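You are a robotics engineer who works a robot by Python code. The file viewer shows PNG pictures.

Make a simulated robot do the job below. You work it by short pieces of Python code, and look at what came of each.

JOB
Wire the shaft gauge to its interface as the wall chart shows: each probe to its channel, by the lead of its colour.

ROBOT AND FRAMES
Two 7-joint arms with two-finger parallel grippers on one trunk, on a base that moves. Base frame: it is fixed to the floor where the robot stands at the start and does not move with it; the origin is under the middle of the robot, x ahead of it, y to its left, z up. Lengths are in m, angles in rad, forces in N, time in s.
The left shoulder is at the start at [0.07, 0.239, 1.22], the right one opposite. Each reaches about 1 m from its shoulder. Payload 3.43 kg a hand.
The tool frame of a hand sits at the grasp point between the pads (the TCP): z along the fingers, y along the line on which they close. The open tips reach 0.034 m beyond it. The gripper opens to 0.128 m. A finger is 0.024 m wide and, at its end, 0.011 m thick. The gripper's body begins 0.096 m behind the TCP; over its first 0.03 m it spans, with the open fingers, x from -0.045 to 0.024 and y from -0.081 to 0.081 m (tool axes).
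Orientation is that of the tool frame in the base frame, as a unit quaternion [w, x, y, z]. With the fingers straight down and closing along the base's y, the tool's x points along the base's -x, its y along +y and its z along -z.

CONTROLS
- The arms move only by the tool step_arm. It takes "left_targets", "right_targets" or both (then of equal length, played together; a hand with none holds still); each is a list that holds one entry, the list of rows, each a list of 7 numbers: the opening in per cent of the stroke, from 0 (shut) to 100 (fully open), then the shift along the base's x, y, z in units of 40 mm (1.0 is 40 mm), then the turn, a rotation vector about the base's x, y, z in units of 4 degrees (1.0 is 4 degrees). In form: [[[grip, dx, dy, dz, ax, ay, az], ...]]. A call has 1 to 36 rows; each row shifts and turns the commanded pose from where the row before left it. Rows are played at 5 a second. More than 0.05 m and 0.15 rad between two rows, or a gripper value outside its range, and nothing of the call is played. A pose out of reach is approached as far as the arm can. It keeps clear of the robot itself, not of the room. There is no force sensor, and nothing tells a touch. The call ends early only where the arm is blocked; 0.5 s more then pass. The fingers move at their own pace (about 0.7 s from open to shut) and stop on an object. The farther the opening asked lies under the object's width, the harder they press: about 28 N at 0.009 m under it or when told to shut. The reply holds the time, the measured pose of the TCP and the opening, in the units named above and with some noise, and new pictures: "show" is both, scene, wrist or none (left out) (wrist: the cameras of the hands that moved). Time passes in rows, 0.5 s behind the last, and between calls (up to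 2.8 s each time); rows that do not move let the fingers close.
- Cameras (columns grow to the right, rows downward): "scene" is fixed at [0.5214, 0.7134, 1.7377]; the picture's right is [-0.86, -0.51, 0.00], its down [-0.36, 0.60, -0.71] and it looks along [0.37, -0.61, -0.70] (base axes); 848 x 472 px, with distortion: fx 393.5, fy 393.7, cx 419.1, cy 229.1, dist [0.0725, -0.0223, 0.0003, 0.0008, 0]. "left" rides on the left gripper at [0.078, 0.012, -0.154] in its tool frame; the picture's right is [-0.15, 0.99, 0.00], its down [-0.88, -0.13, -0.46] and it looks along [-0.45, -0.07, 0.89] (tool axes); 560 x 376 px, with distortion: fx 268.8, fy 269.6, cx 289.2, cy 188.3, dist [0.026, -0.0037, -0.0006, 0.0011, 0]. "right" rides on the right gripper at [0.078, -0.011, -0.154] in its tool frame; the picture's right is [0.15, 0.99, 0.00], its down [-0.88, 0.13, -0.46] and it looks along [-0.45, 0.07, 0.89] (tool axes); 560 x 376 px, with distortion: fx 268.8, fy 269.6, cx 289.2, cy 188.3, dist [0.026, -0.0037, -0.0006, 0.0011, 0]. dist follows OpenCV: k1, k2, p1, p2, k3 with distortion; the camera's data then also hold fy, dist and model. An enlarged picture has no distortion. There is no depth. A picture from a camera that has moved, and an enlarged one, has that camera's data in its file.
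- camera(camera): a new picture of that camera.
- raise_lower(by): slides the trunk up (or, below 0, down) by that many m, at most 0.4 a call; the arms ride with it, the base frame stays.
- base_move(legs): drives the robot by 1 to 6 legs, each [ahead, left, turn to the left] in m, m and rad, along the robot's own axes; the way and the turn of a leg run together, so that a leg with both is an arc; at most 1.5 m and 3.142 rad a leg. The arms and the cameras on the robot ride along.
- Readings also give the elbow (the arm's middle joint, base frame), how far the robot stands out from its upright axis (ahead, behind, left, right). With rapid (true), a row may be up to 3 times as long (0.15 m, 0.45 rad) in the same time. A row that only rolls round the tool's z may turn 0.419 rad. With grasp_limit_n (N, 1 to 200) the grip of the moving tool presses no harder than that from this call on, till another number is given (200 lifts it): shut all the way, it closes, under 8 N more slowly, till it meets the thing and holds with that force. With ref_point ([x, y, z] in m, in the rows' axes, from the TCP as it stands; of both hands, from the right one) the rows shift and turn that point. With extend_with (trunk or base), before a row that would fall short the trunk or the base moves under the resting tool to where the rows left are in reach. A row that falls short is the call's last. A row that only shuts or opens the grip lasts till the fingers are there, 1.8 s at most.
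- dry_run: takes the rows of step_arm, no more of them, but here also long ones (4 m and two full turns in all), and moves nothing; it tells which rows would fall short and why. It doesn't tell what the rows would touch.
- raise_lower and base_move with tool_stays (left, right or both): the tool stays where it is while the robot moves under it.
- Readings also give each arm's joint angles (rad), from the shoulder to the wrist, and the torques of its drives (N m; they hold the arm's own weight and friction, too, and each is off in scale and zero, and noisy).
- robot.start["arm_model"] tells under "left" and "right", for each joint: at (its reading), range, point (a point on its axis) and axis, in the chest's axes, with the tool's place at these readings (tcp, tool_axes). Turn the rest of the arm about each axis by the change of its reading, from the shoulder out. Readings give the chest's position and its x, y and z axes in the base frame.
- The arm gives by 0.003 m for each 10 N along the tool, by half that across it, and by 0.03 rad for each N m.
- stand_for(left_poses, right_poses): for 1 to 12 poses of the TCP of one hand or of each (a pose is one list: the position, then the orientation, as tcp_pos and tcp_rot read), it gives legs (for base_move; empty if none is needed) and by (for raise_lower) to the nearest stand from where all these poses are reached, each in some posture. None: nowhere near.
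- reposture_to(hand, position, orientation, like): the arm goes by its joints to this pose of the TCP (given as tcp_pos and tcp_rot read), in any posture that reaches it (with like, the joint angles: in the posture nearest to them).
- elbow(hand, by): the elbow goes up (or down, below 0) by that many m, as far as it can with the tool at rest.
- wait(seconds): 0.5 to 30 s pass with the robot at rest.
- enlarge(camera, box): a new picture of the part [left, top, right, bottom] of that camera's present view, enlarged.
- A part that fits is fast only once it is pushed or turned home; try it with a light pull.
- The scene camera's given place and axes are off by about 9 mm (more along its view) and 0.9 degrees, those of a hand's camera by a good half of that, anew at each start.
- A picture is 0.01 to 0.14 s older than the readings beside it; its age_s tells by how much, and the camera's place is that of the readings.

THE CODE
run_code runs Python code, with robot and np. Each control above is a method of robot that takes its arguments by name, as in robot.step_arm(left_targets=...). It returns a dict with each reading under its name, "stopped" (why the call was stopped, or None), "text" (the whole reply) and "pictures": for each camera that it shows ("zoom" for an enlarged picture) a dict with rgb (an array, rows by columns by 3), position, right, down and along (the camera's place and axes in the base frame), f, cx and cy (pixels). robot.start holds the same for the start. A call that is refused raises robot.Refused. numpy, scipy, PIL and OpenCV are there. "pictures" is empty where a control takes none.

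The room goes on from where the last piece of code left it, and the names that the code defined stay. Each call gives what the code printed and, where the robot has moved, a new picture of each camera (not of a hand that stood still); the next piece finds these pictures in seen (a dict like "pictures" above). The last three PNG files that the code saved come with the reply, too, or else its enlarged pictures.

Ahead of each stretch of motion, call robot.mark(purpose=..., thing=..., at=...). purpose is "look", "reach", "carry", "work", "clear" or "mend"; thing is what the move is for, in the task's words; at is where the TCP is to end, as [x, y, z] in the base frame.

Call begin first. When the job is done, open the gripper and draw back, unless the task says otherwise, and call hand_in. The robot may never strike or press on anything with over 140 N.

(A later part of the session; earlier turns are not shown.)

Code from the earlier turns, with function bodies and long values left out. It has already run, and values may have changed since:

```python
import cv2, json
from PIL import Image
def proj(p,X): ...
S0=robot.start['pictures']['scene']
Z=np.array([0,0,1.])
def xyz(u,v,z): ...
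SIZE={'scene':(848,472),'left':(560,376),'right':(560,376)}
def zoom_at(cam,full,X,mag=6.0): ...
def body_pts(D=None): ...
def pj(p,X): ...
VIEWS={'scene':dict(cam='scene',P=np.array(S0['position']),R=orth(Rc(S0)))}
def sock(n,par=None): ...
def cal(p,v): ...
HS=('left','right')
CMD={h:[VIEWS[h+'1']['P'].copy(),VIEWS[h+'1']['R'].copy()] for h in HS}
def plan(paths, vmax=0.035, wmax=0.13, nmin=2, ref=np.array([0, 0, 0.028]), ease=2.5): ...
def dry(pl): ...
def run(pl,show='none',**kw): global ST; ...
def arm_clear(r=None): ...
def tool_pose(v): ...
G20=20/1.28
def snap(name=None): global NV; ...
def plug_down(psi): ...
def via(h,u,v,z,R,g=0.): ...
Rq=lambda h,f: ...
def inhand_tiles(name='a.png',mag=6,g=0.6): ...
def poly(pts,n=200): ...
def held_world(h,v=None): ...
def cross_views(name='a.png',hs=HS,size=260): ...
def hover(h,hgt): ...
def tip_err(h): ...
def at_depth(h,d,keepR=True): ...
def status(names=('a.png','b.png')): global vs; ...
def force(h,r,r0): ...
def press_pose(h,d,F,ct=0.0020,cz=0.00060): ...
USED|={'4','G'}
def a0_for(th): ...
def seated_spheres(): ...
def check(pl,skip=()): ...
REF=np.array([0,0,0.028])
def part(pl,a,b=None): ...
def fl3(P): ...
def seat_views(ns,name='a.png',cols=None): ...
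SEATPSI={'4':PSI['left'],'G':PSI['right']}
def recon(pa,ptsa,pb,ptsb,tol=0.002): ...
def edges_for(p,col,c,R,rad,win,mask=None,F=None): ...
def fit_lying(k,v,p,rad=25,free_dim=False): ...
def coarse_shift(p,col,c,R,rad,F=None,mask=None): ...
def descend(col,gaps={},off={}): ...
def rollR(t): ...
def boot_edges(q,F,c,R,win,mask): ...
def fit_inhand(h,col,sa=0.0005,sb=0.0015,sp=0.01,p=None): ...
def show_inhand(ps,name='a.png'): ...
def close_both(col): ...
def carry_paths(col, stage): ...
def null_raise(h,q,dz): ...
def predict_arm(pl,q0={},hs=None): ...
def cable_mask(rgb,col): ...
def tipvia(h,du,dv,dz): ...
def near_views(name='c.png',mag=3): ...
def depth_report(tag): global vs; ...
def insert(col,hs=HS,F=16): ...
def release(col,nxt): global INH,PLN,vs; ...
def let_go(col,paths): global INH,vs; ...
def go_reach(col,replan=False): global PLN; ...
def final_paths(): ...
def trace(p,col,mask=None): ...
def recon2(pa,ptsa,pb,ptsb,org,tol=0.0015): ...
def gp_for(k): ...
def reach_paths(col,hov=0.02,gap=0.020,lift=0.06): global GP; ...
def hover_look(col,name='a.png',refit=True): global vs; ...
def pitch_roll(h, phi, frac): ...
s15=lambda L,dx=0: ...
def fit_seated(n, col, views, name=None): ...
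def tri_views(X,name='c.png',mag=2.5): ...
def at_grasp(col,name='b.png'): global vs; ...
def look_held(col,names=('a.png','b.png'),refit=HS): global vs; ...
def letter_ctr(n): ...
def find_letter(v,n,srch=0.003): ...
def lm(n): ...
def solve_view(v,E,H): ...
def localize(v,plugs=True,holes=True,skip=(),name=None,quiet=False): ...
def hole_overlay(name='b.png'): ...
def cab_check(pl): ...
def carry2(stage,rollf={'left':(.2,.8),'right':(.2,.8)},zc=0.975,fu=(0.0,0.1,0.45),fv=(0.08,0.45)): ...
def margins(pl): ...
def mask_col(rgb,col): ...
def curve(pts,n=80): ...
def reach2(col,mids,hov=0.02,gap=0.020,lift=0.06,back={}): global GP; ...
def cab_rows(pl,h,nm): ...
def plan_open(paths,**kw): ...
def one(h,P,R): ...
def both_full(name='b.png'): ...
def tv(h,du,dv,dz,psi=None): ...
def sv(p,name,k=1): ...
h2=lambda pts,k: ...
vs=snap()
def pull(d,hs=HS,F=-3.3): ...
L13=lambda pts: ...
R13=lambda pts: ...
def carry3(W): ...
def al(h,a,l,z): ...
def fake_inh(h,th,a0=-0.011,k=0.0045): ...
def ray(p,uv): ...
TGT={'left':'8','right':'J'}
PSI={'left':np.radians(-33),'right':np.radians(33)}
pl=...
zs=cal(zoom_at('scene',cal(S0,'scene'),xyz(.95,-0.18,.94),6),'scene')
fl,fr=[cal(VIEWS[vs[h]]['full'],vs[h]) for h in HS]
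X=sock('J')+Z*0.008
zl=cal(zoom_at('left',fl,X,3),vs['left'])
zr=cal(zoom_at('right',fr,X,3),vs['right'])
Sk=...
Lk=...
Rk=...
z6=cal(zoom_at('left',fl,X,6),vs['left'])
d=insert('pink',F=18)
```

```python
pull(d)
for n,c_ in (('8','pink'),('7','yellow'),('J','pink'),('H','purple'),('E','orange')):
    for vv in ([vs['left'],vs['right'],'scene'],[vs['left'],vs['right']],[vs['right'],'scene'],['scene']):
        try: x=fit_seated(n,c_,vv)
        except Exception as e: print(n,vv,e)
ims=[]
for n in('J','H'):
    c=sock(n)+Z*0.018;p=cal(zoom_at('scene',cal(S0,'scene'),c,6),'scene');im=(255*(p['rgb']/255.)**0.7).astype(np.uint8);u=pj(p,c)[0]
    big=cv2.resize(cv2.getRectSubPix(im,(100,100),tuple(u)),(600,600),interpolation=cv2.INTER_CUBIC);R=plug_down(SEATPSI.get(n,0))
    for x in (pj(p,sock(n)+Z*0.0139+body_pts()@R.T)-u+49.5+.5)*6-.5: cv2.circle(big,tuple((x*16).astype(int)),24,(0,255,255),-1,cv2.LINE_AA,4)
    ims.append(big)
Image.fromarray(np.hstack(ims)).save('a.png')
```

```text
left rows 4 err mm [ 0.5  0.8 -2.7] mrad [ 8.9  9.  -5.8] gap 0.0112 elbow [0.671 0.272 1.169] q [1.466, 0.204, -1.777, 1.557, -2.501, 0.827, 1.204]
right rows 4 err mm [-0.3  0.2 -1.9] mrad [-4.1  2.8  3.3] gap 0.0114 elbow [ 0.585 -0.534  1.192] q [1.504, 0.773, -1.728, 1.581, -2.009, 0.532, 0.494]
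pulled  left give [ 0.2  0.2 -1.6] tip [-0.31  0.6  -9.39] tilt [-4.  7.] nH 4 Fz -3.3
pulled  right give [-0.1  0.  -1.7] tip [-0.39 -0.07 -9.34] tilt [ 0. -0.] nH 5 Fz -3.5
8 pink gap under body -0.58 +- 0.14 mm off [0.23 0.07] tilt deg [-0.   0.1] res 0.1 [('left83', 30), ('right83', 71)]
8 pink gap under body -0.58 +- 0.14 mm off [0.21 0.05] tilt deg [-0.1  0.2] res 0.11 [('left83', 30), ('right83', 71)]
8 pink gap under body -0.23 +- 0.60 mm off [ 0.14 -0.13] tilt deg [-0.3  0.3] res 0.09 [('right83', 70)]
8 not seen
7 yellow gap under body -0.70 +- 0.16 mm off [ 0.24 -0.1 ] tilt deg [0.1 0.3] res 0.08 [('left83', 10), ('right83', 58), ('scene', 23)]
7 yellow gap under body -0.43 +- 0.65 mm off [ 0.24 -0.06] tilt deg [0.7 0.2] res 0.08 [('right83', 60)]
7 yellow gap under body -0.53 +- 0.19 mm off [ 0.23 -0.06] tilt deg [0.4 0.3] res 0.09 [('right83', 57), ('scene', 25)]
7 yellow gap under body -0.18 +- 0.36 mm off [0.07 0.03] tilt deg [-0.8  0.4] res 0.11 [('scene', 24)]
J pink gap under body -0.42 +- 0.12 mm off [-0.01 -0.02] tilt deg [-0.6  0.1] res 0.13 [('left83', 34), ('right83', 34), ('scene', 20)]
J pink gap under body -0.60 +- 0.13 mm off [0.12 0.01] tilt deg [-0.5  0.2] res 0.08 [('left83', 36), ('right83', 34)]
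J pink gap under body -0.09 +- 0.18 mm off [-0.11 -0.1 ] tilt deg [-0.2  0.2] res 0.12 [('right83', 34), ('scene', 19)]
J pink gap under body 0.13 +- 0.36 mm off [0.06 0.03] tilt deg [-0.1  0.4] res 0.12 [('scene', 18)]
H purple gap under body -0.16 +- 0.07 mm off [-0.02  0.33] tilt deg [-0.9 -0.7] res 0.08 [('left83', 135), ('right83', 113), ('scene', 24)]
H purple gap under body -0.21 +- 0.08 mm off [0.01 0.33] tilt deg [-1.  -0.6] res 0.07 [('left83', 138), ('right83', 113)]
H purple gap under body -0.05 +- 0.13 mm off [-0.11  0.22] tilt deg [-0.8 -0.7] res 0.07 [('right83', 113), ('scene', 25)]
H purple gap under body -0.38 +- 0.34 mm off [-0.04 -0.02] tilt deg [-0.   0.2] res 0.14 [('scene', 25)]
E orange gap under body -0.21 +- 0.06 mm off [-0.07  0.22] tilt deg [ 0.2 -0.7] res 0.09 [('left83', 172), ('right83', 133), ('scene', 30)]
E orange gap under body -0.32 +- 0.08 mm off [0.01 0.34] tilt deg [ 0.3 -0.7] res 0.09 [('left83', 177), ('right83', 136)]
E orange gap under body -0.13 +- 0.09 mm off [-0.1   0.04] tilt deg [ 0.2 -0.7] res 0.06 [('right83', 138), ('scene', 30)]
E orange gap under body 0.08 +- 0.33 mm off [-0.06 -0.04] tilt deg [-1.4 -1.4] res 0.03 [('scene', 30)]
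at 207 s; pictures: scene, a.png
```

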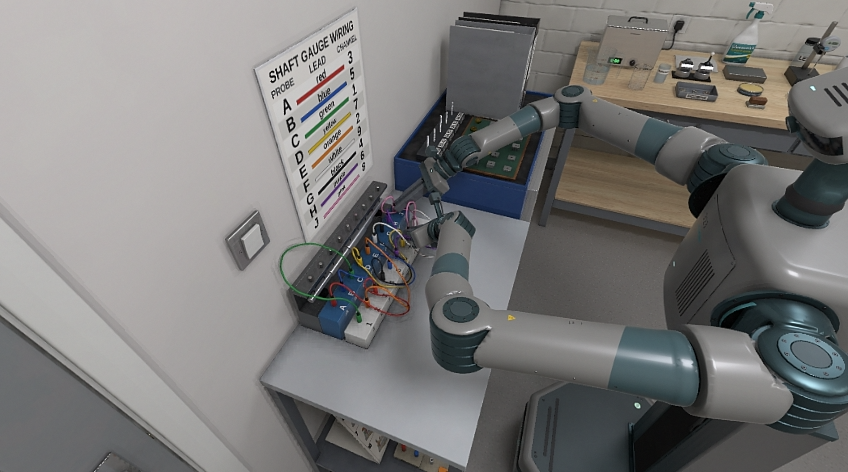

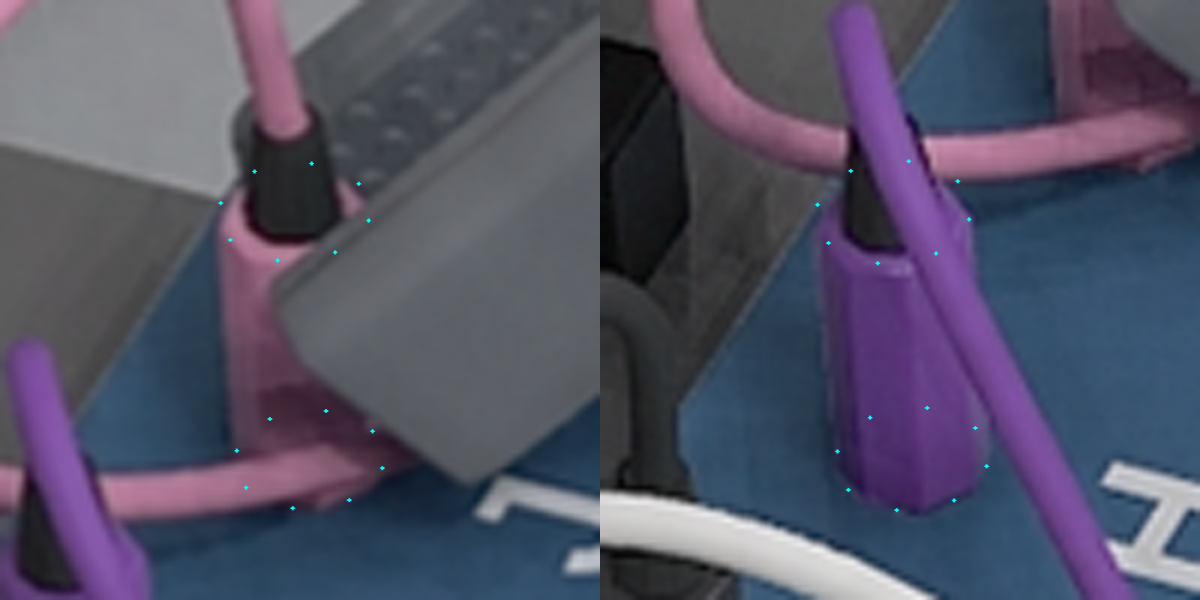

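```python
USED.update(TGT.values())
END={'left':[(0.885,-0.113,0.995,G20),(0.835,-0.075,1.045,45.),(0.78,-0.03,1.085,100.)],'right':[(0.952,-0.24,1.025,G20),(0.90,-0.263,1.068,45.),(0.84,-0.28,1.10,100.)]}
paths={}
for h in HS:
    P0,R0=CMD[h];paths[h]=[(P0-R0[:,2]*0.03+Z*0.012,R0,G20)]+[(xyz(u,v,z)-R0@REF,R0,g) for (u,v,z,g) in END[h]]
PLN=plan_open(paths,vmax=0.028);check(PLN,tuple(TGT.values()));print(margins(PLN),len(PLN['left']['rows']));predict_arm(PLN);t=dry(PLN)['text']
cab_rows(PLN,'left','white');cab_rows(PLN,'right','white');print(PLN['left']['rows'][:,0].round(0))
if 'every row' in t:
    let_go('pink',paths)
    for n,c_ in (('8','pink'),('7','yellow'),('J','pink'),('H','purple'),('9','white')):
        try: x=fit_seated(n,c_,[vs['left'],vs['right'],'scene'])
        except Exception as e: print(n,e)
    seat_views(['8','J']);both_full()
    zs=cal(zoom_at('scene',cal(S0,'scene'),xyz(.96,-0.14,.94),6),'scene');sv(zs,'c.png',1.5)
```

```text
{'l white': (np.float64(9.1), 'row', 0, 'pt', 1), 'l blue': (np.float64(19.2), 'row', 0, 'pt', 3), 'r blue': (np.float64(10.1), 'row', 0, 'pt', 25), 'hands': (53, 'row', 0)}
 seated plugs {'l7': (12, 1, 5), 'rH': (23, 0, 3)}
{'left': (np.float64(0.22), 'joint', 3, 'row', 13), 'right': (np.float64(0.38), 'joint', 3, 'row', 13)} 13
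left pred q [ 1.74  0.57 -1.66  2.3  -2.33  1.17  1.37] elbow [0.623 0.42  1.281] min margin 0.22 cab 0.308
right pred q [ 1.77  1.18 -1.67  2.13 -1.88  0.8   0.55] elbow [ 0.448 -0.648  1.252] min margin 0.38 cab 0.086
every row is in reach
left white 4(41) 6(39) 6(37) 12(33) 13(29) 18(25) 34(25) 50(1) 64(1) 83(1) 104(1) 128(0) 143(0) 148(0)
right white 22(9) 22(9) 27(5) 30(1) 38(1) 51(1) 65(1) 80(1) 96(1) 112(1) 129(1) 145(1) 155(1) 158(1)
[ 16.  16.  16.  16.  16.  21.  31.  40.  52.  69.  86.  97. 100.]
{'left': 0.0202, 'right': 0.0206} None
left rows 4 err mm [-2.2  1.3 -0.8] mrad [ 6.2  0.5 -4.1] gap 0.0202 elbow [0.667 0.314 1.206] q [1.553, 0.293, -1.763, 1.775, -2.48, 0.935, 1.267]
right rows 4 err mm [-2.1  1.1  0.9] mrad [-0.9 -5.5  3.3] gap 0.0206 elbow [ 0.551 -0.569  1.225] q [1.599, 0.887, -1.735, 1.742, -1.986, 0.595, 0.525]
8 pink gap under body -0.31 +- 0.12 mm off [ 0.03 -0.  ] tilt deg [-0.1  0.3] res 0.11 [('left84', 83), ('right84', 59), ('scene', 24)]
7 yellow gap under body -0.46 +- 0.16 mm off [0.09 0.04] tilt deg [0.7 0.4] res 0.08 [('right84', 60), ('scene', 24)]
J pink gap under body -0.24 +- 0.10 mm off [0.01 0.14] tilt deg [-0.5 -0.1] res 0.11 [('left84', 81), ('right84', 72), ('scene', 26)]
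H purple gap under body 0.03 +- 0.09 mm off [-0.21  0.29] tilt deg [-1.2 -0.5] res 0.09 [('left84', 103), ('right84', 85), ('scene', 25)]
9 white gap under body 0.01 +- 0.31 mm off [ 0.04 -0.04] tilt deg [0.3 0.7] res 0.11 [('left84', 53), ('scene', 15)]
at 210 s; pictures: scene, right, left, a.png, b.png, c.png
```

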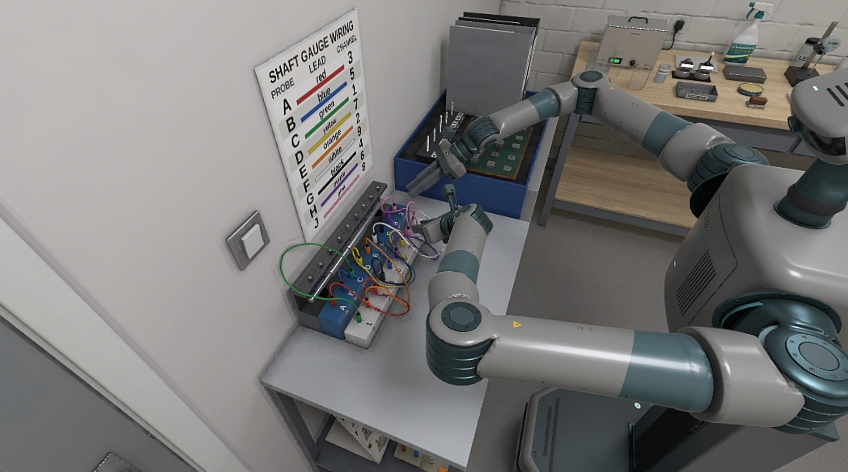

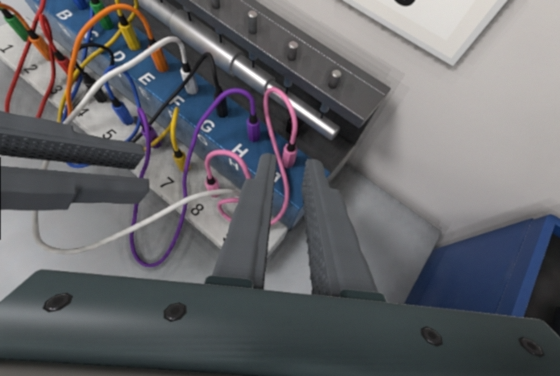

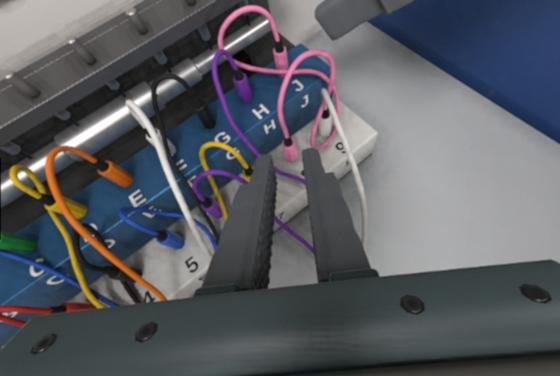

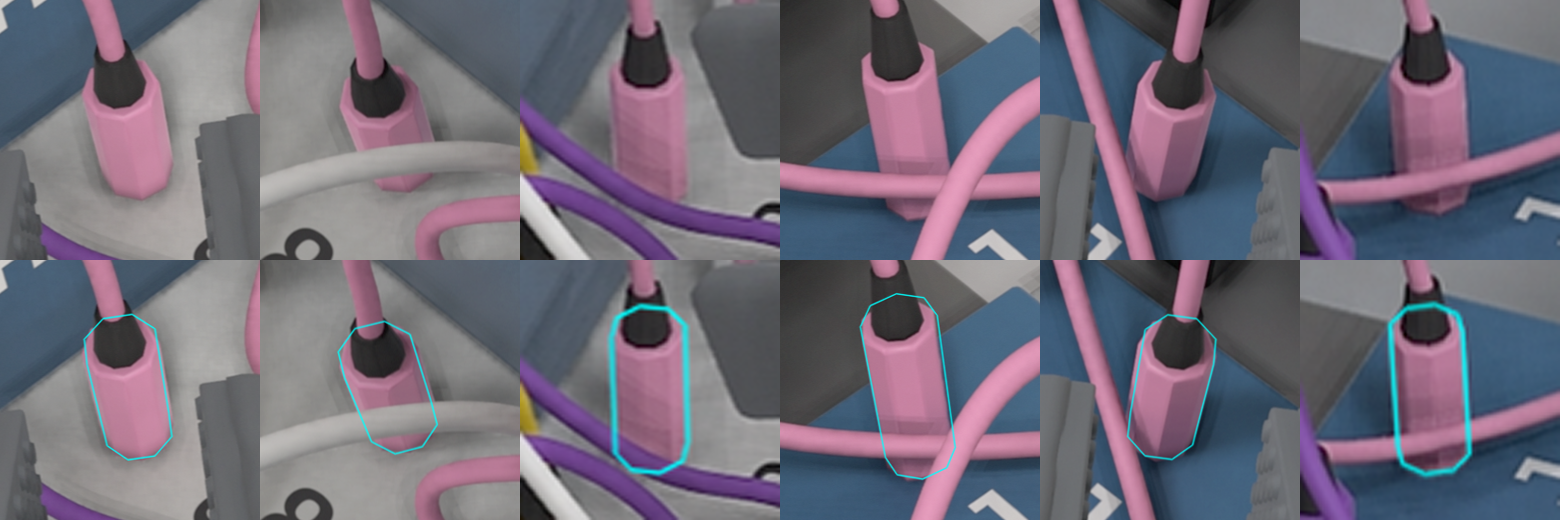

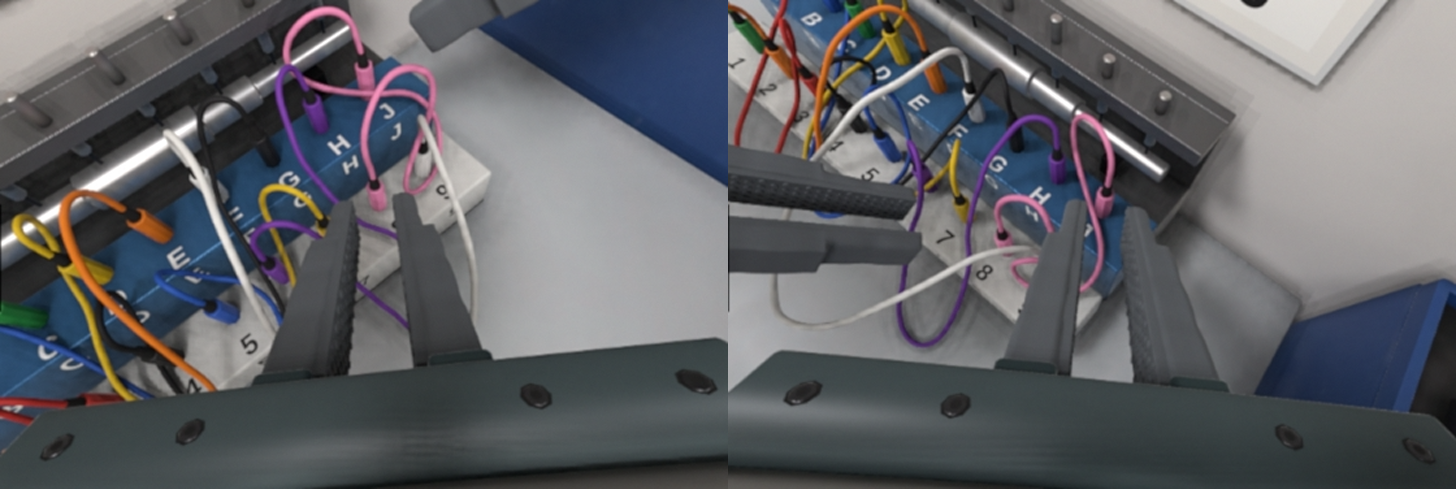

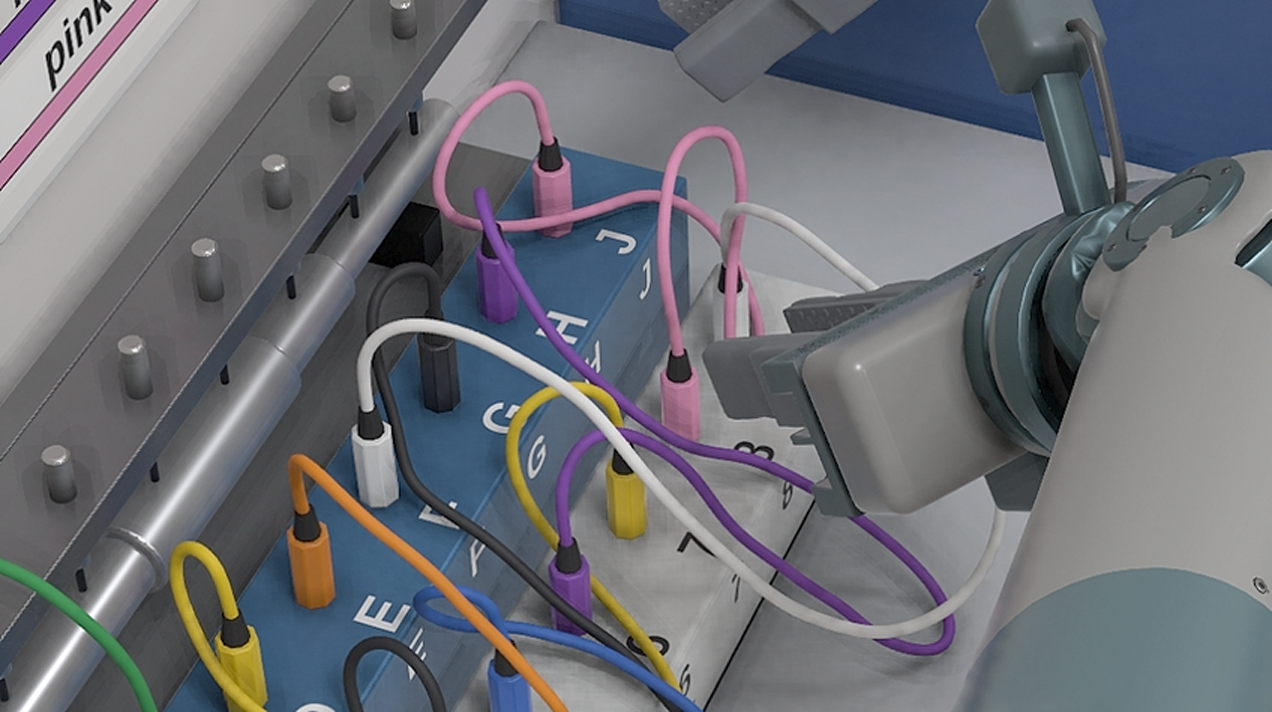

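```python
PAIRS=[('A','red','3'),('B','blue','5'),('C','green','1'),('D','yellow','7'),('E','orange','2'),('F','white','9'),('G','black','4'),('H','purple','6'),('J','pink','8')]
def all_seats():
    for a,c_,b in PAIRS:
        for n in (a,b):
            try: fit_seated(n,c_,[vs['left'],vs['right'],'scene'])
            except Exception as e: print(n,e)
all_seats()
def sheet(cam,v,name,S=0.05):
    rows=[]
    for k in (0,2):
        ims=[]
        for n in sorted([p[k] for p in PAIRS]):
            c=sock(n)+Z*0.0139;f=cal(VIEWS[v]['full'] if cam!='scene' else S0,v);uv=proj(f,c)[0]
            if not(0<uv[0]<SIZE[cam][0] and 0<uv[1]<SIZE[cam][1]): ims.append(np.zeros((260,170,3),np.uint8));continue
            p=cal(zoom_at(cam,f,c,6),v);im=(255*(p['rgb']/255.)**0.7).astype(np.uint8);u=pj(p,c)[0];s=S*p['f']/((c-p['position'])@p['along']);k_=260/s
            M=np.array([[k_,0,85-k_*u[0]],[0,k_,130-k_*u[1]]]);big=cv2.warpAffine(im,M,(170,260),flags=cv2.INTER_CUBIC)
            for x in pj(p,c+body_pts()@plug_down(SEATPSI.get(n,0)).T)*k_+M[:,2]: cv2.circle(big,tuple((x*16).astype(int)),14,(0,255,255),-1,cv2.LINE_AA,4)
            cv2.putText(big,n,(4,20),0,.7,(255,255,0),2);ims.append(big)
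        rows.append(np.hstack(ims))
    Image.fromarray(np.vstack(rows)).save(name)
sheet('scene','scene','a.png');sheet('left',vs['left'],'b.png');sheet('right',vs['right'],'c.png')
```

```text
A red gap under body 0.07 +- 0.38 mm off [0.03 0.03] tilt deg [-0.7  0.5] res 0.05 [('scene', 29)]
3 red gap under body 0.02 +- 0.14 mm off [0.03 0.01] tilt deg [0.3 0.8] res 0.12 [('right84', 56), ('scene', 27)]
B blue gap under body -0.58 +- 0.40 mm off [0.09 0.08] tilt deg [1.1 1.5] res 0.12 [('scene', 25)]
5 blue gap under body -0.20 +- 0.10 mm off [ 0.12 -0.04] tilt deg [0.4 0.1] res 0.11 [('left84', 96), ('right84', 92), ('scene', 27)]
C green gap under body -0.15 +- 0.07 mm off [-0.19 -0.02] tilt deg [0.5 0.1] res 0.08 [('left84', 111), ('right84', 85), ('scene', 27)]
1 green gap under body 0.06 +- 0.16 mm off [-0.08  0.21] tilt deg [-0.5  0.1] res 0.09 [('right84', 75), ('scene', 31)]
D yellow gap under body -0.15 +- 0.08 mm off [-0.15  0.08] tilt deg [0.6 0.4] res 0.11 [('left84', 97), ('right84', 100), ('scene', 29)]
7 yellow gap under body -0.48 +- 0.16 mm off [0.08 0.03] tilt deg [0.6 0.4] res 0.08 [('right84', 60), ('scene', 24)]
E orange gap under body -0.13 +- 0.08 mm off [-0.23  0.07] tilt deg [ 0.2 -0.6] res 0.08 [('left84', 122), ('right84', 85), ('scene', 30)]
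2 orange gap under body -0.05 +- 0.12 mm off [-0.17  0.2 ] tilt deg [-0.2  0.1] res 0.15 [('right84', 78), ('scene', 26)]
F white gap under body -0.18 +- 0.11 mm off [ 0.03 -0.17] tilt deg [0.  1.1] res 0.15 [('left84', 75), ('right84', 74), ('scene', 27)]
9 white gap under body 0.26 +- 0.33 mm off [ 0.02 -0.  ] tilt deg [0.3 0.6] res 0.13 [('left84', 53), ('scene', 17)]
G black gap under body -0.29 +- 0.13 mm off [-0.02  0.02] tilt deg [ 1.1 -0.4] res 0.11 [('left84', 92), ('right84', 57), ('scene', 25)]
4 black gap under body -0.29 +- 0.13 mm off [0.16 0.12] tilt deg [1.8 1.4] res 0.15 [('left84', 68), ('right84', 68), ('scene', 27)]
H purple gap under body 0.03 +- 0.09 mm off [-0.21  0.29] tilt deg [-1.2 -0.5] res 0.09 [('left84', 103), ('right84', 85), ('scene', 25)]
6 purple gap under body -0.15 +- 0.14 mm off [ 0.05 -0.04] tilt deg [-0.5 -0.3] res 0.13 [('left84', 36), ('right84', 65), ('scene', 25)]
J pink gap under body -0.24 +- 0.10 mm off [0.02 0.14] tilt deg [-0.5 -0.1] res 0.11 [('left84', 81), ('right84', 72), ('scene', 26)]
8 pink gap under body -0.30 +- 0.12 mm off [0.03 0.  ] tilt deg [-0.1  0.3] res 0.11 [('left84', 83), ('right84', 59), ('scene', 24)]
at 210 s; pictures: a.png, b.png, c.png
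```

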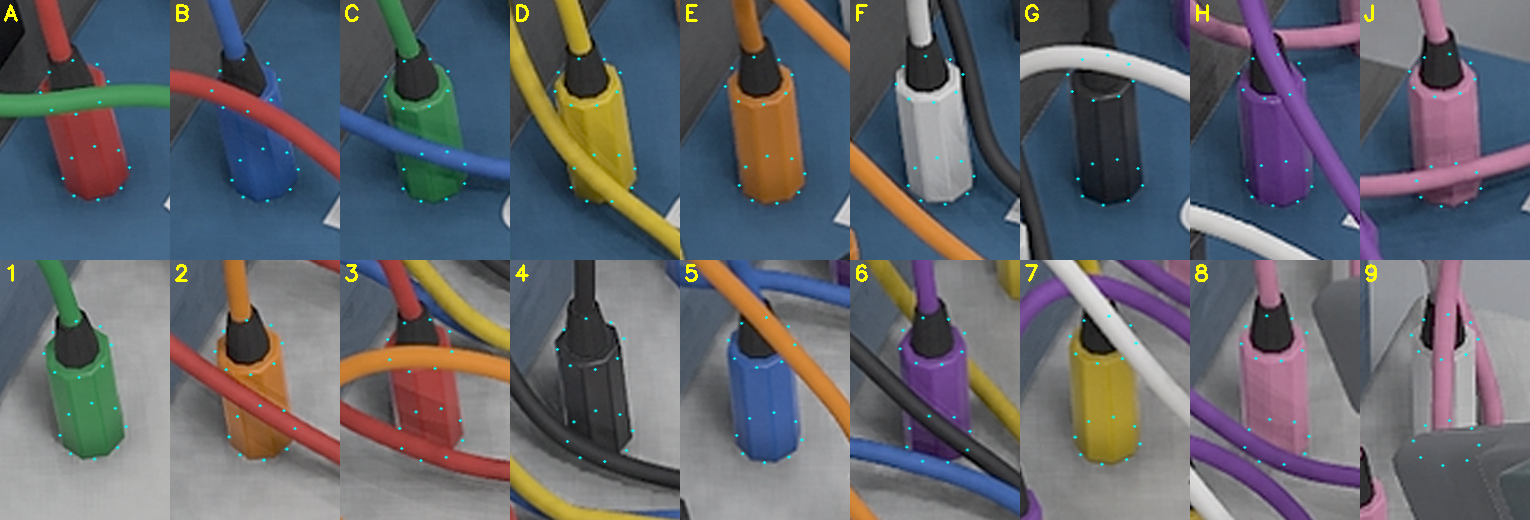

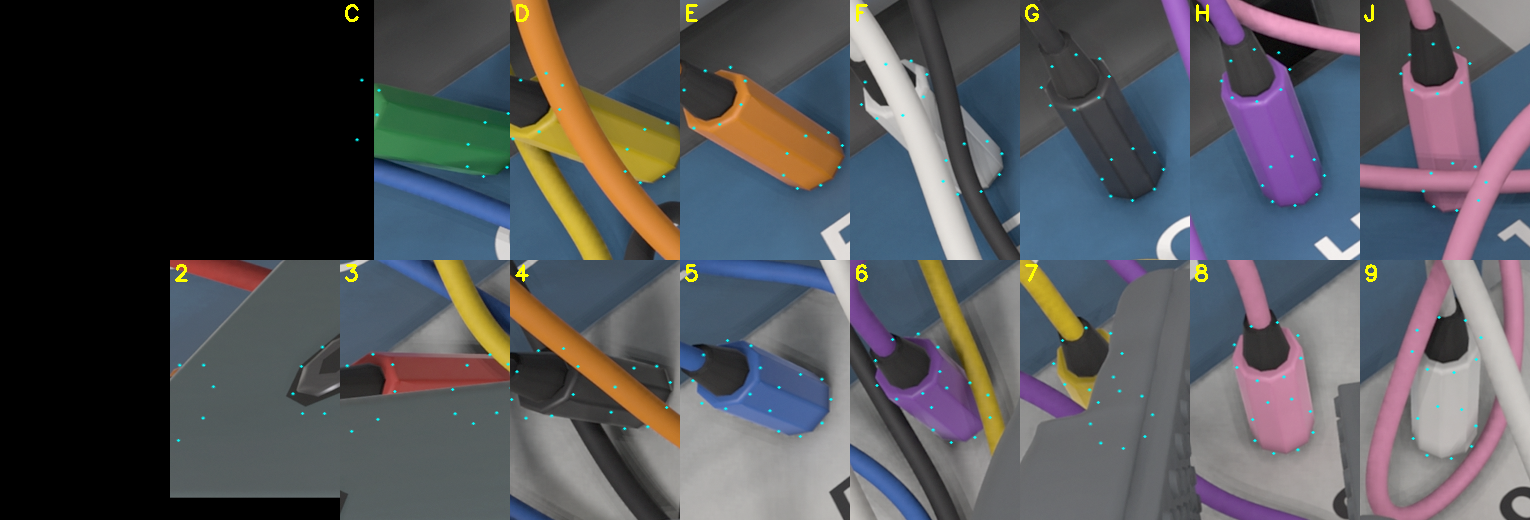

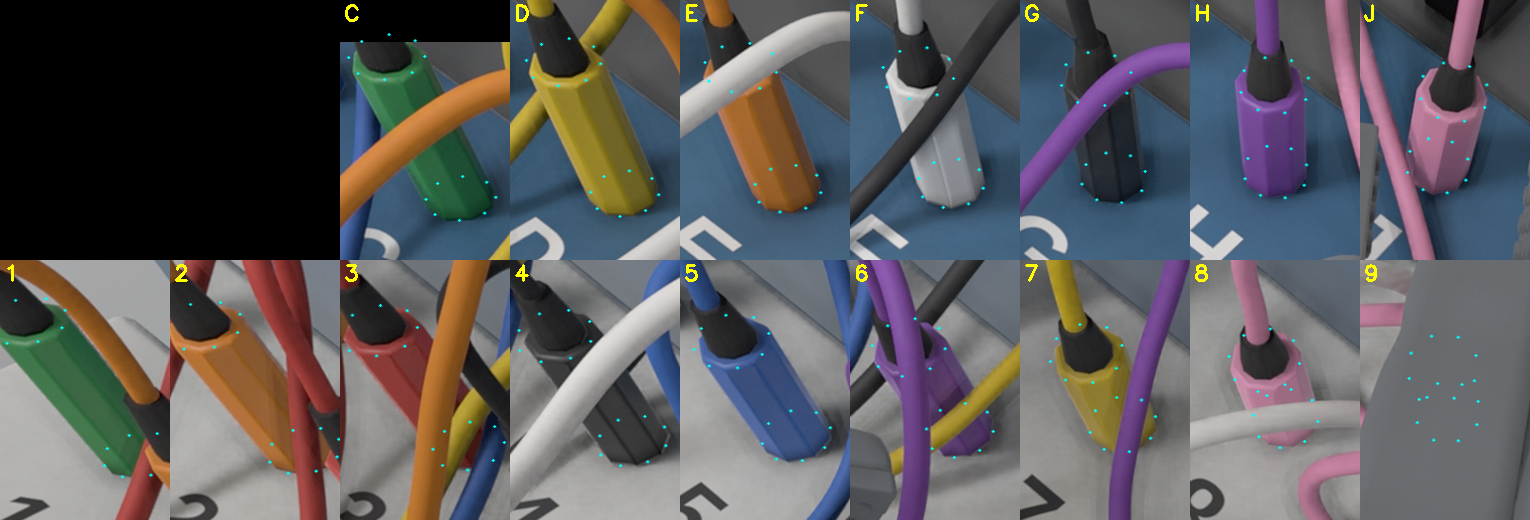

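```python
robot.mark(purpose='clear',thing='pink lead',at=fl3(PLN['left']['P'][-1]))
run(part(PLN,4));arm_clear();vs=snap()
for h in HS: localize(vs[h],plugs=False,quiet=True)
all_seats()
zs=cal(zoom_at('scene',cal(S0,'scene'),xyz(.97,0.0,.93),3.3),'scene');sv(zs,'a.png',1.6)
ch=robot.enlarge(camera='scene',box=[180,0,440,250])['pictures']['zoom'];sv(ch,'b.png',1.6)
both_full('c.png')
```

```text
left rows 9 err mm [-0.8  1.3  1.1] mrad [ 2.3 -0.5 -5.5] gap 0.128 elbow [0.62  0.423 1.28 ] q [1.744, 0.565, -1.665, 2.302, -2.332, 1.168, 1.37]
right rows 9 err mm [-0.9  0.9 -1.7] mrad [ 1.6 -4.6  2.4] gap 0.1283 elbow [ 0.445 -0.648  1.251] q [1.751, 1.194, -1.655, 2.143, -1.887, 0.796, 0.545]
left forearm to cabinet 0.486; right forearm to cabinet 0.21; 
A red gap under body -0.11 +- 0.11 mm off [0.07 0.07] tilt deg [0.1 1. ] res 0.07 [('left85', 81), ('scene', 29)]
3 red gap under body -0.15 +- 0.15 mm off [0.01 0.03] tilt deg [0.6 0.7] res 0.11 [('right85', 55), ('scene', 27)]
B blue gap under body -0.18 +- 0.09 mm off [-0.05  0.  ] tilt deg [-0.1  1. ] res 0.11 [('left85', 77), ('right85', 49), ('scene', 23)]
5 blue gap under body -0.17 +- 0.11 mm off [ 0.2  -0.07] tilt deg [0.1 0.3] res 0.08 [('left85', 55), ('right85', 59), ('scene', 26)]
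C green gap under body -0.26 +- 0.11 mm off [-0.12 -0.01] tilt deg [-0.1 -0.1] res 0.11 [('left85', 53), ('right85', 55), ('scene', 27)]
1 green gap under body -0.12 +- 0.10 mm off [0.15 0.01] tilt deg [-0.2 -0. ] res 0.09 [('right85', 65), ('scene', 31)]
D yellow gap under body -0.16 +- 0.09 mm off [-0.13  0.17] tilt deg [0.7 0.5] res 0.13 [('left85', 65), ('right85', 63), ('scene', 29)]
7 yellow gap under body -0.18 +- 0.13 mm off [ 0.11 -0.01] tilt deg [0.5 0.6] res 0.09 [('left85', 43), ('right85', 47), ('scene', 24)]
E orange gap under body -0.09 +- 0.09 mm off [-0.17  0.04] tilt deg [ 0.1 -0.3] res 0.1 [('left85', 63), ('right85', 56), ('scene', 30)]
2 orange gap under body -0.15 +- 0.11 mm off [0.11 0.13] tilt deg [0.5 0.2] res 0.09 [('right85', 64), ('scene', 29)]
F white gap under body -0.11 +- 0.12 mm off [ 0.04 -0.07] tilt deg [0.2 1.2] res 0.12 [('left85', 53), ('right85', 48), ('scene', 26)]
9 white gap under body -0.12 +- 0.19 mm off [ 0.07 -0.1 ] tilt deg [-0.3  0.5] res 0.15 [('left85', 44), ('right85', 45), ('scene', 20)]
G black gap under body -0.33 +- 0.16 mm off [-0.08 -0.07] tilt deg [ 0.9 -0.1] res 0.22 [('left85', 56), ('right85', 42), ('scene', 25)]
4 black gap under body -0.35 +- 0.17 mm off [ 0.09 -0.03] tilt deg [1.  1.5] res 0.15 [('left85', 28), ('right85', 51), ('scene', 27)]
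H purple gap under body -0.01 +- 0.10 mm off [-0.11  0.31] tilt deg [-1.4 -0.4] res 0.13 [('left85', 62), ('right85', 59), ('scene', 25)]
6 purple gap under body -0.03 +- 0.14 mm off [ 0.04 -0.02] tilt deg [-0.5 -0.4] res 0.17 [('left85', 45), ('right85', 41), ('scene', 26)]
J pink gap under body -0.02 +- 0.12 mm off [-0.08  0.12] tilt deg [-0.5  0.2] res 0.14 [('left85', 49), ('right85', 48), ('scene', 26)]
8 pink gap under body -0.25 +- 0.13 mm off [ 0.13 -0.02] tilt deg [-0.4  0.2] res 0.11 [('left85', 54), ('right85', 45), ('scene', 24)]
at 212 s; pictures: scene, right, left, a.png, b.png, c.png
```

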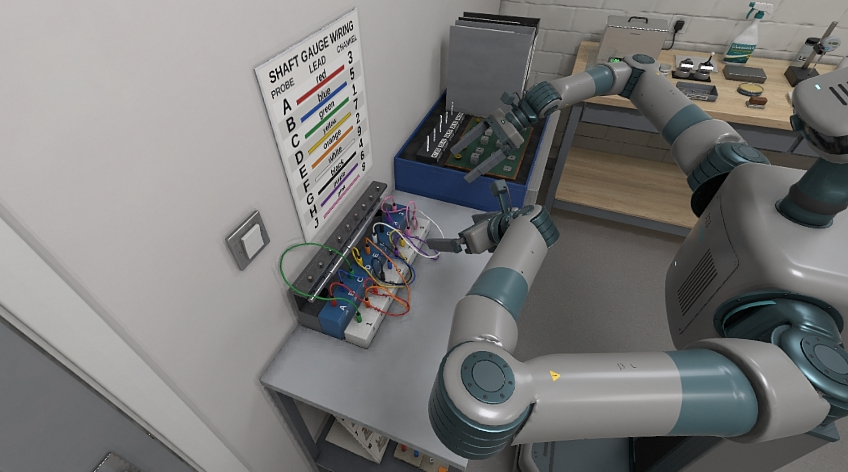

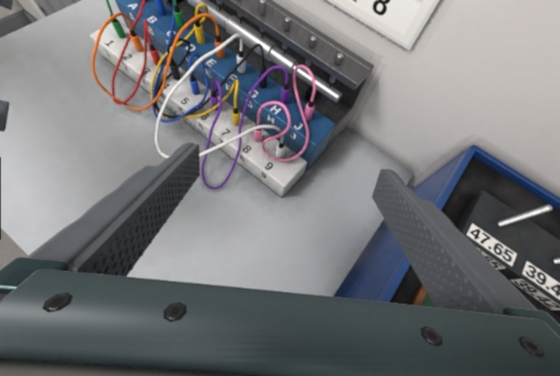

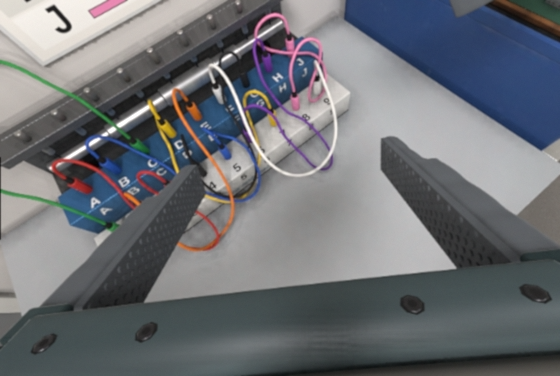

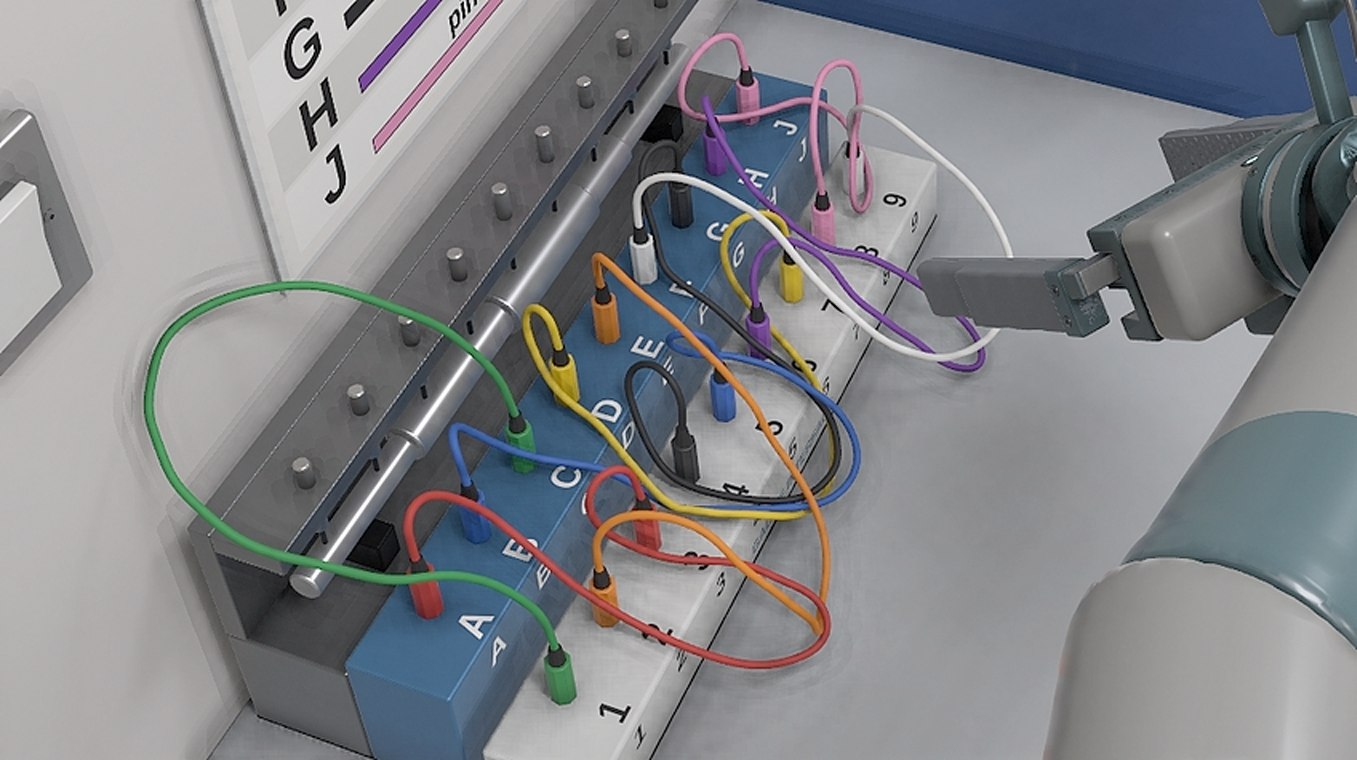

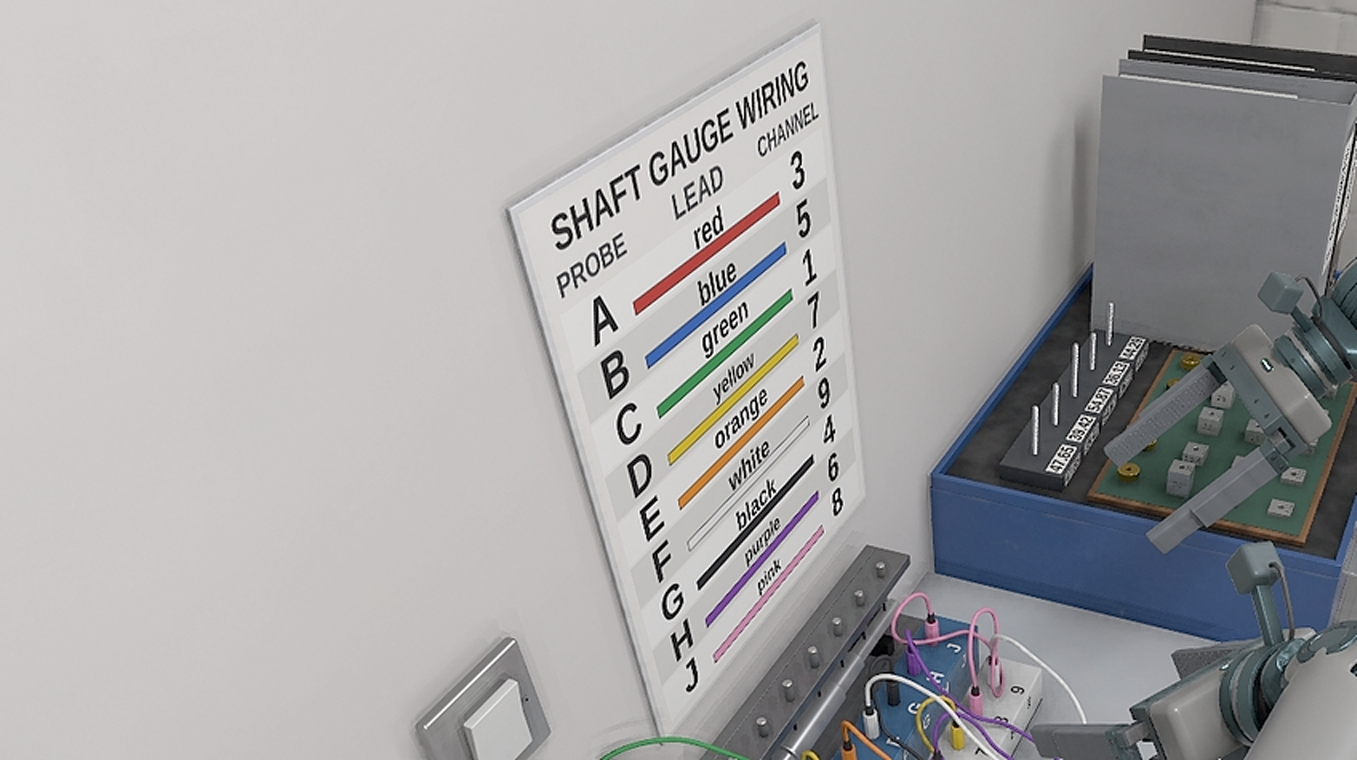

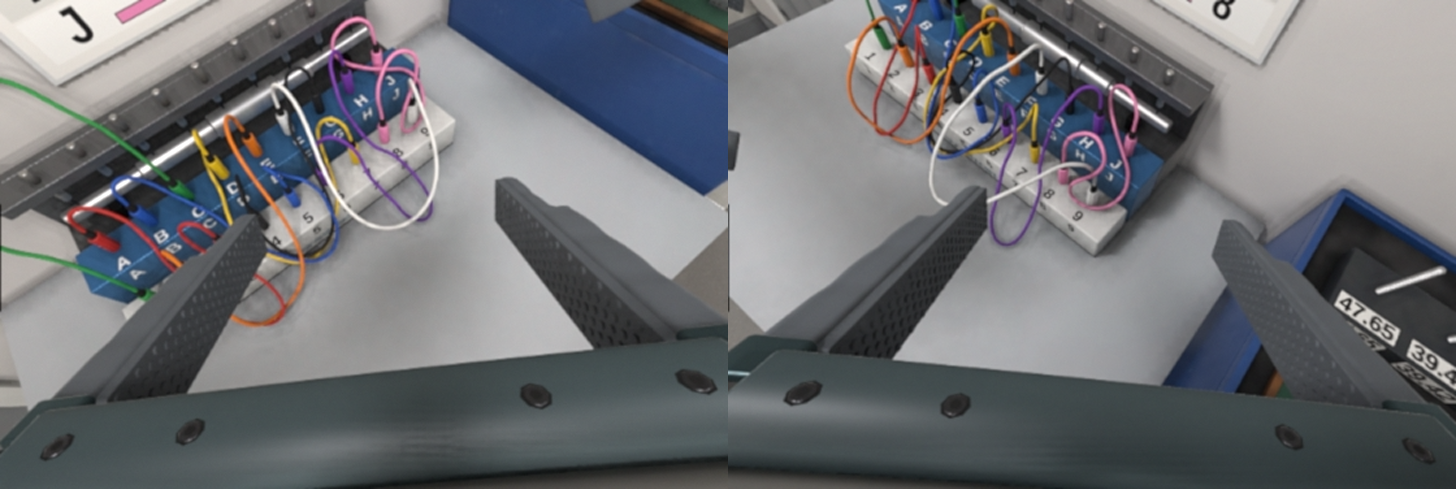

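```python
ST=robot.wait(seconds=3);vs=snap()
for h in HS: localize(vs[h],plugs=False,quiet=True)
all_seats()
a=robot.start['pictures']['scene']['rgb'];b=robot.camera(camera='scene')['pictures']['scene']['rgb']
Image.fromarray(cv2.resize(np.vstack([a,b]),None,fx=1.3,fy=1.3,interpolation=cv2.INTER_CUBIC)).save('a.png')
```

```text
A red gap under body -0.12 +- 0.11 mm off [0.06 0.06] tilt deg [0.1 1. ] res 0.07 [('left86', 81), ('scene', 29)]
3 red gap under body -0.09 +- 0.15 mm off [-0.02  0.04] tilt deg [0.6 0.8] res 0.1 [('right86', 54), ('scene', 26)]
B blue gap under body -0.24 +- 0.08 mm off [-0.02  0.07] tilt deg [-0.   1.1] res 0.12 [('left86', 77), ('right86', 49), ('scene', 24)]
5 blue gap under body -0.18 +- 0.11 mm off [ 0.2  -0.07] tilt deg [0.  0.3] res 0.07 [('left86', 55), ('right86', 59), ('scene', 25)]
C green gap under body -0.16 +- 0.11 mm off [-0.1   0.02] tilt deg [ 0.  -0.1] res 0.11 [('left86', 52), ('right86', 54), ('scene', 27)]
1 green gap under body -0.13 +- 0.10 mm off [ 0.13 -0.01] tilt deg [-0.3 -0. ] res 0.1 [('right86', 65), ('scene', 31)]
D yellow gap under body -0.17 +- 0.09 mm off [-0.15  0.16] tilt deg [0.6 0.5] res 0.12 [('left86', 64), ('right86', 63), ('scene', 29)]
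7 yellow gap under body -0.23 +- 0.13 mm off [ 0.11 -0.03] tilt deg [0.5 0.6] res 0.09 [('left86', 43), ('right86', 47), ('scene', 24)]
E orange gap under body -0.10 +- 0.09 mm off [-0.18  0.05] tilt deg [ 0.  -0.4] res 0.1 [('left86', 64), ('right86', 56), ('scene', 30)]
2 orange gap under body -0.18 +- 0.11 mm off [0.11 0.11] tilt deg [0.5 0.3] res 0.09 [('right86', 63), ('scene', 29)]
F white gap under body -0.03 +- 0.12 mm off [ 0.03 -0.07] tilt deg [0.1 1.2] res 0.12 [('left86', 54), ('right86', 48), ('scene', 26)]
9 white gap under body 0.03 +- 0.18 mm off [ 0.07 -0.08] tilt deg [-0.2  0.6] res 0.15 [('left86', 44), ('right86', 47), ('scene', 21)]
G black gap under body -0.35 +- 0.16 mm off [-0.03 -0.05] tilt deg [ 1.1 -0.1] res 0.22 [('left86', 57), ('right86', 43), ('scene', 25)]
4 black gap under body -0.38 +- 0.17 mm off [ 0.09 -0.02] tilt deg [1.  1.5] res 0.15 [('left86', 28), ('right86', 53), ('scene', 27)]
H purple gap under body -0.03 +- 0.10 mm off [-0.07  0.32] tilt deg [-1.4 -0.4] res 0.14 [('left86', 62), ('right86', 59), ('scene', 25)]
6 purple gap under body -0.05 +- 0.15 mm off [ 0.01 -0.12] tilt deg [-0.8 -0.3] res 0.19 [('left86', 49), ('right86', 40), ('scene', 25)]
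J pink gap under body -0.12 +- 0.13 mm off [-0.04  0.06] tilt deg [-0.5  0.2] res 0.16 [('left86', 49), ('right86', 48), ('scene', 26)]
8 pink gap under body -0.29 +- 0.13 mm off [ 0.09 -0.03] tilt deg [-0.4  0.2] res 0.12 [('left86', 54), ('right86', 44), ('scene', 25)]
at 215 s; pictures: scene, a.png
```

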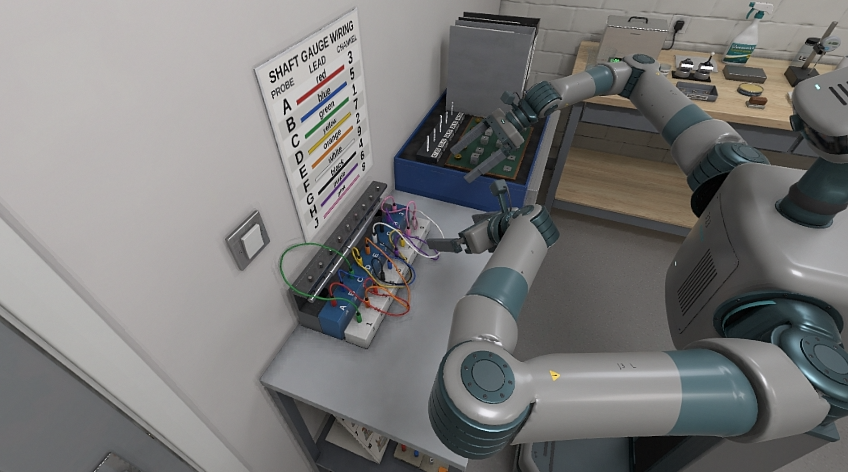

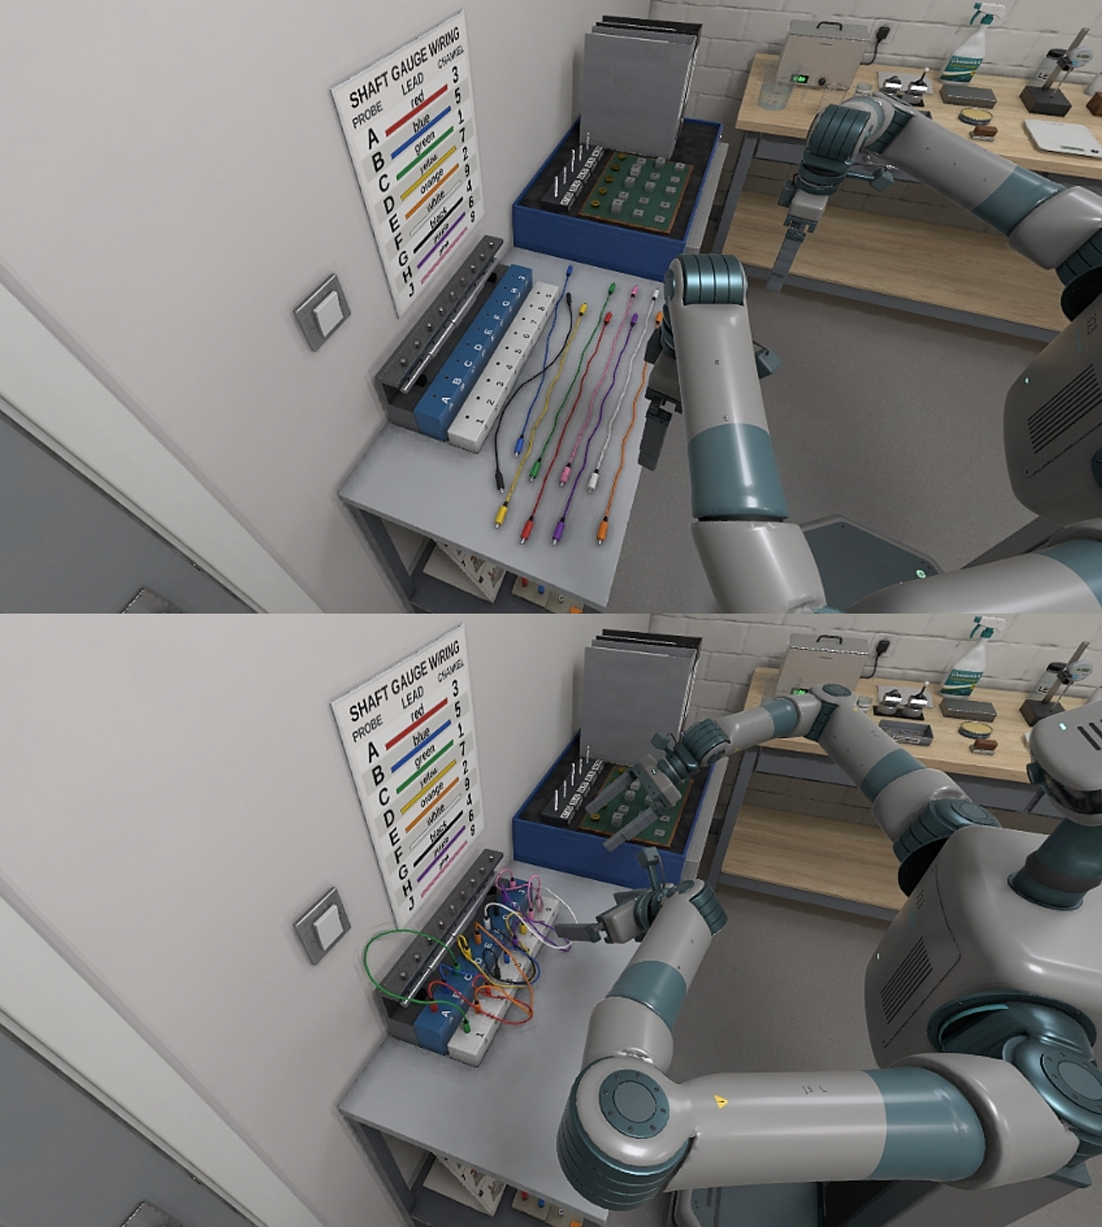

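Request:
hand_in()

```text
Handed in.
```

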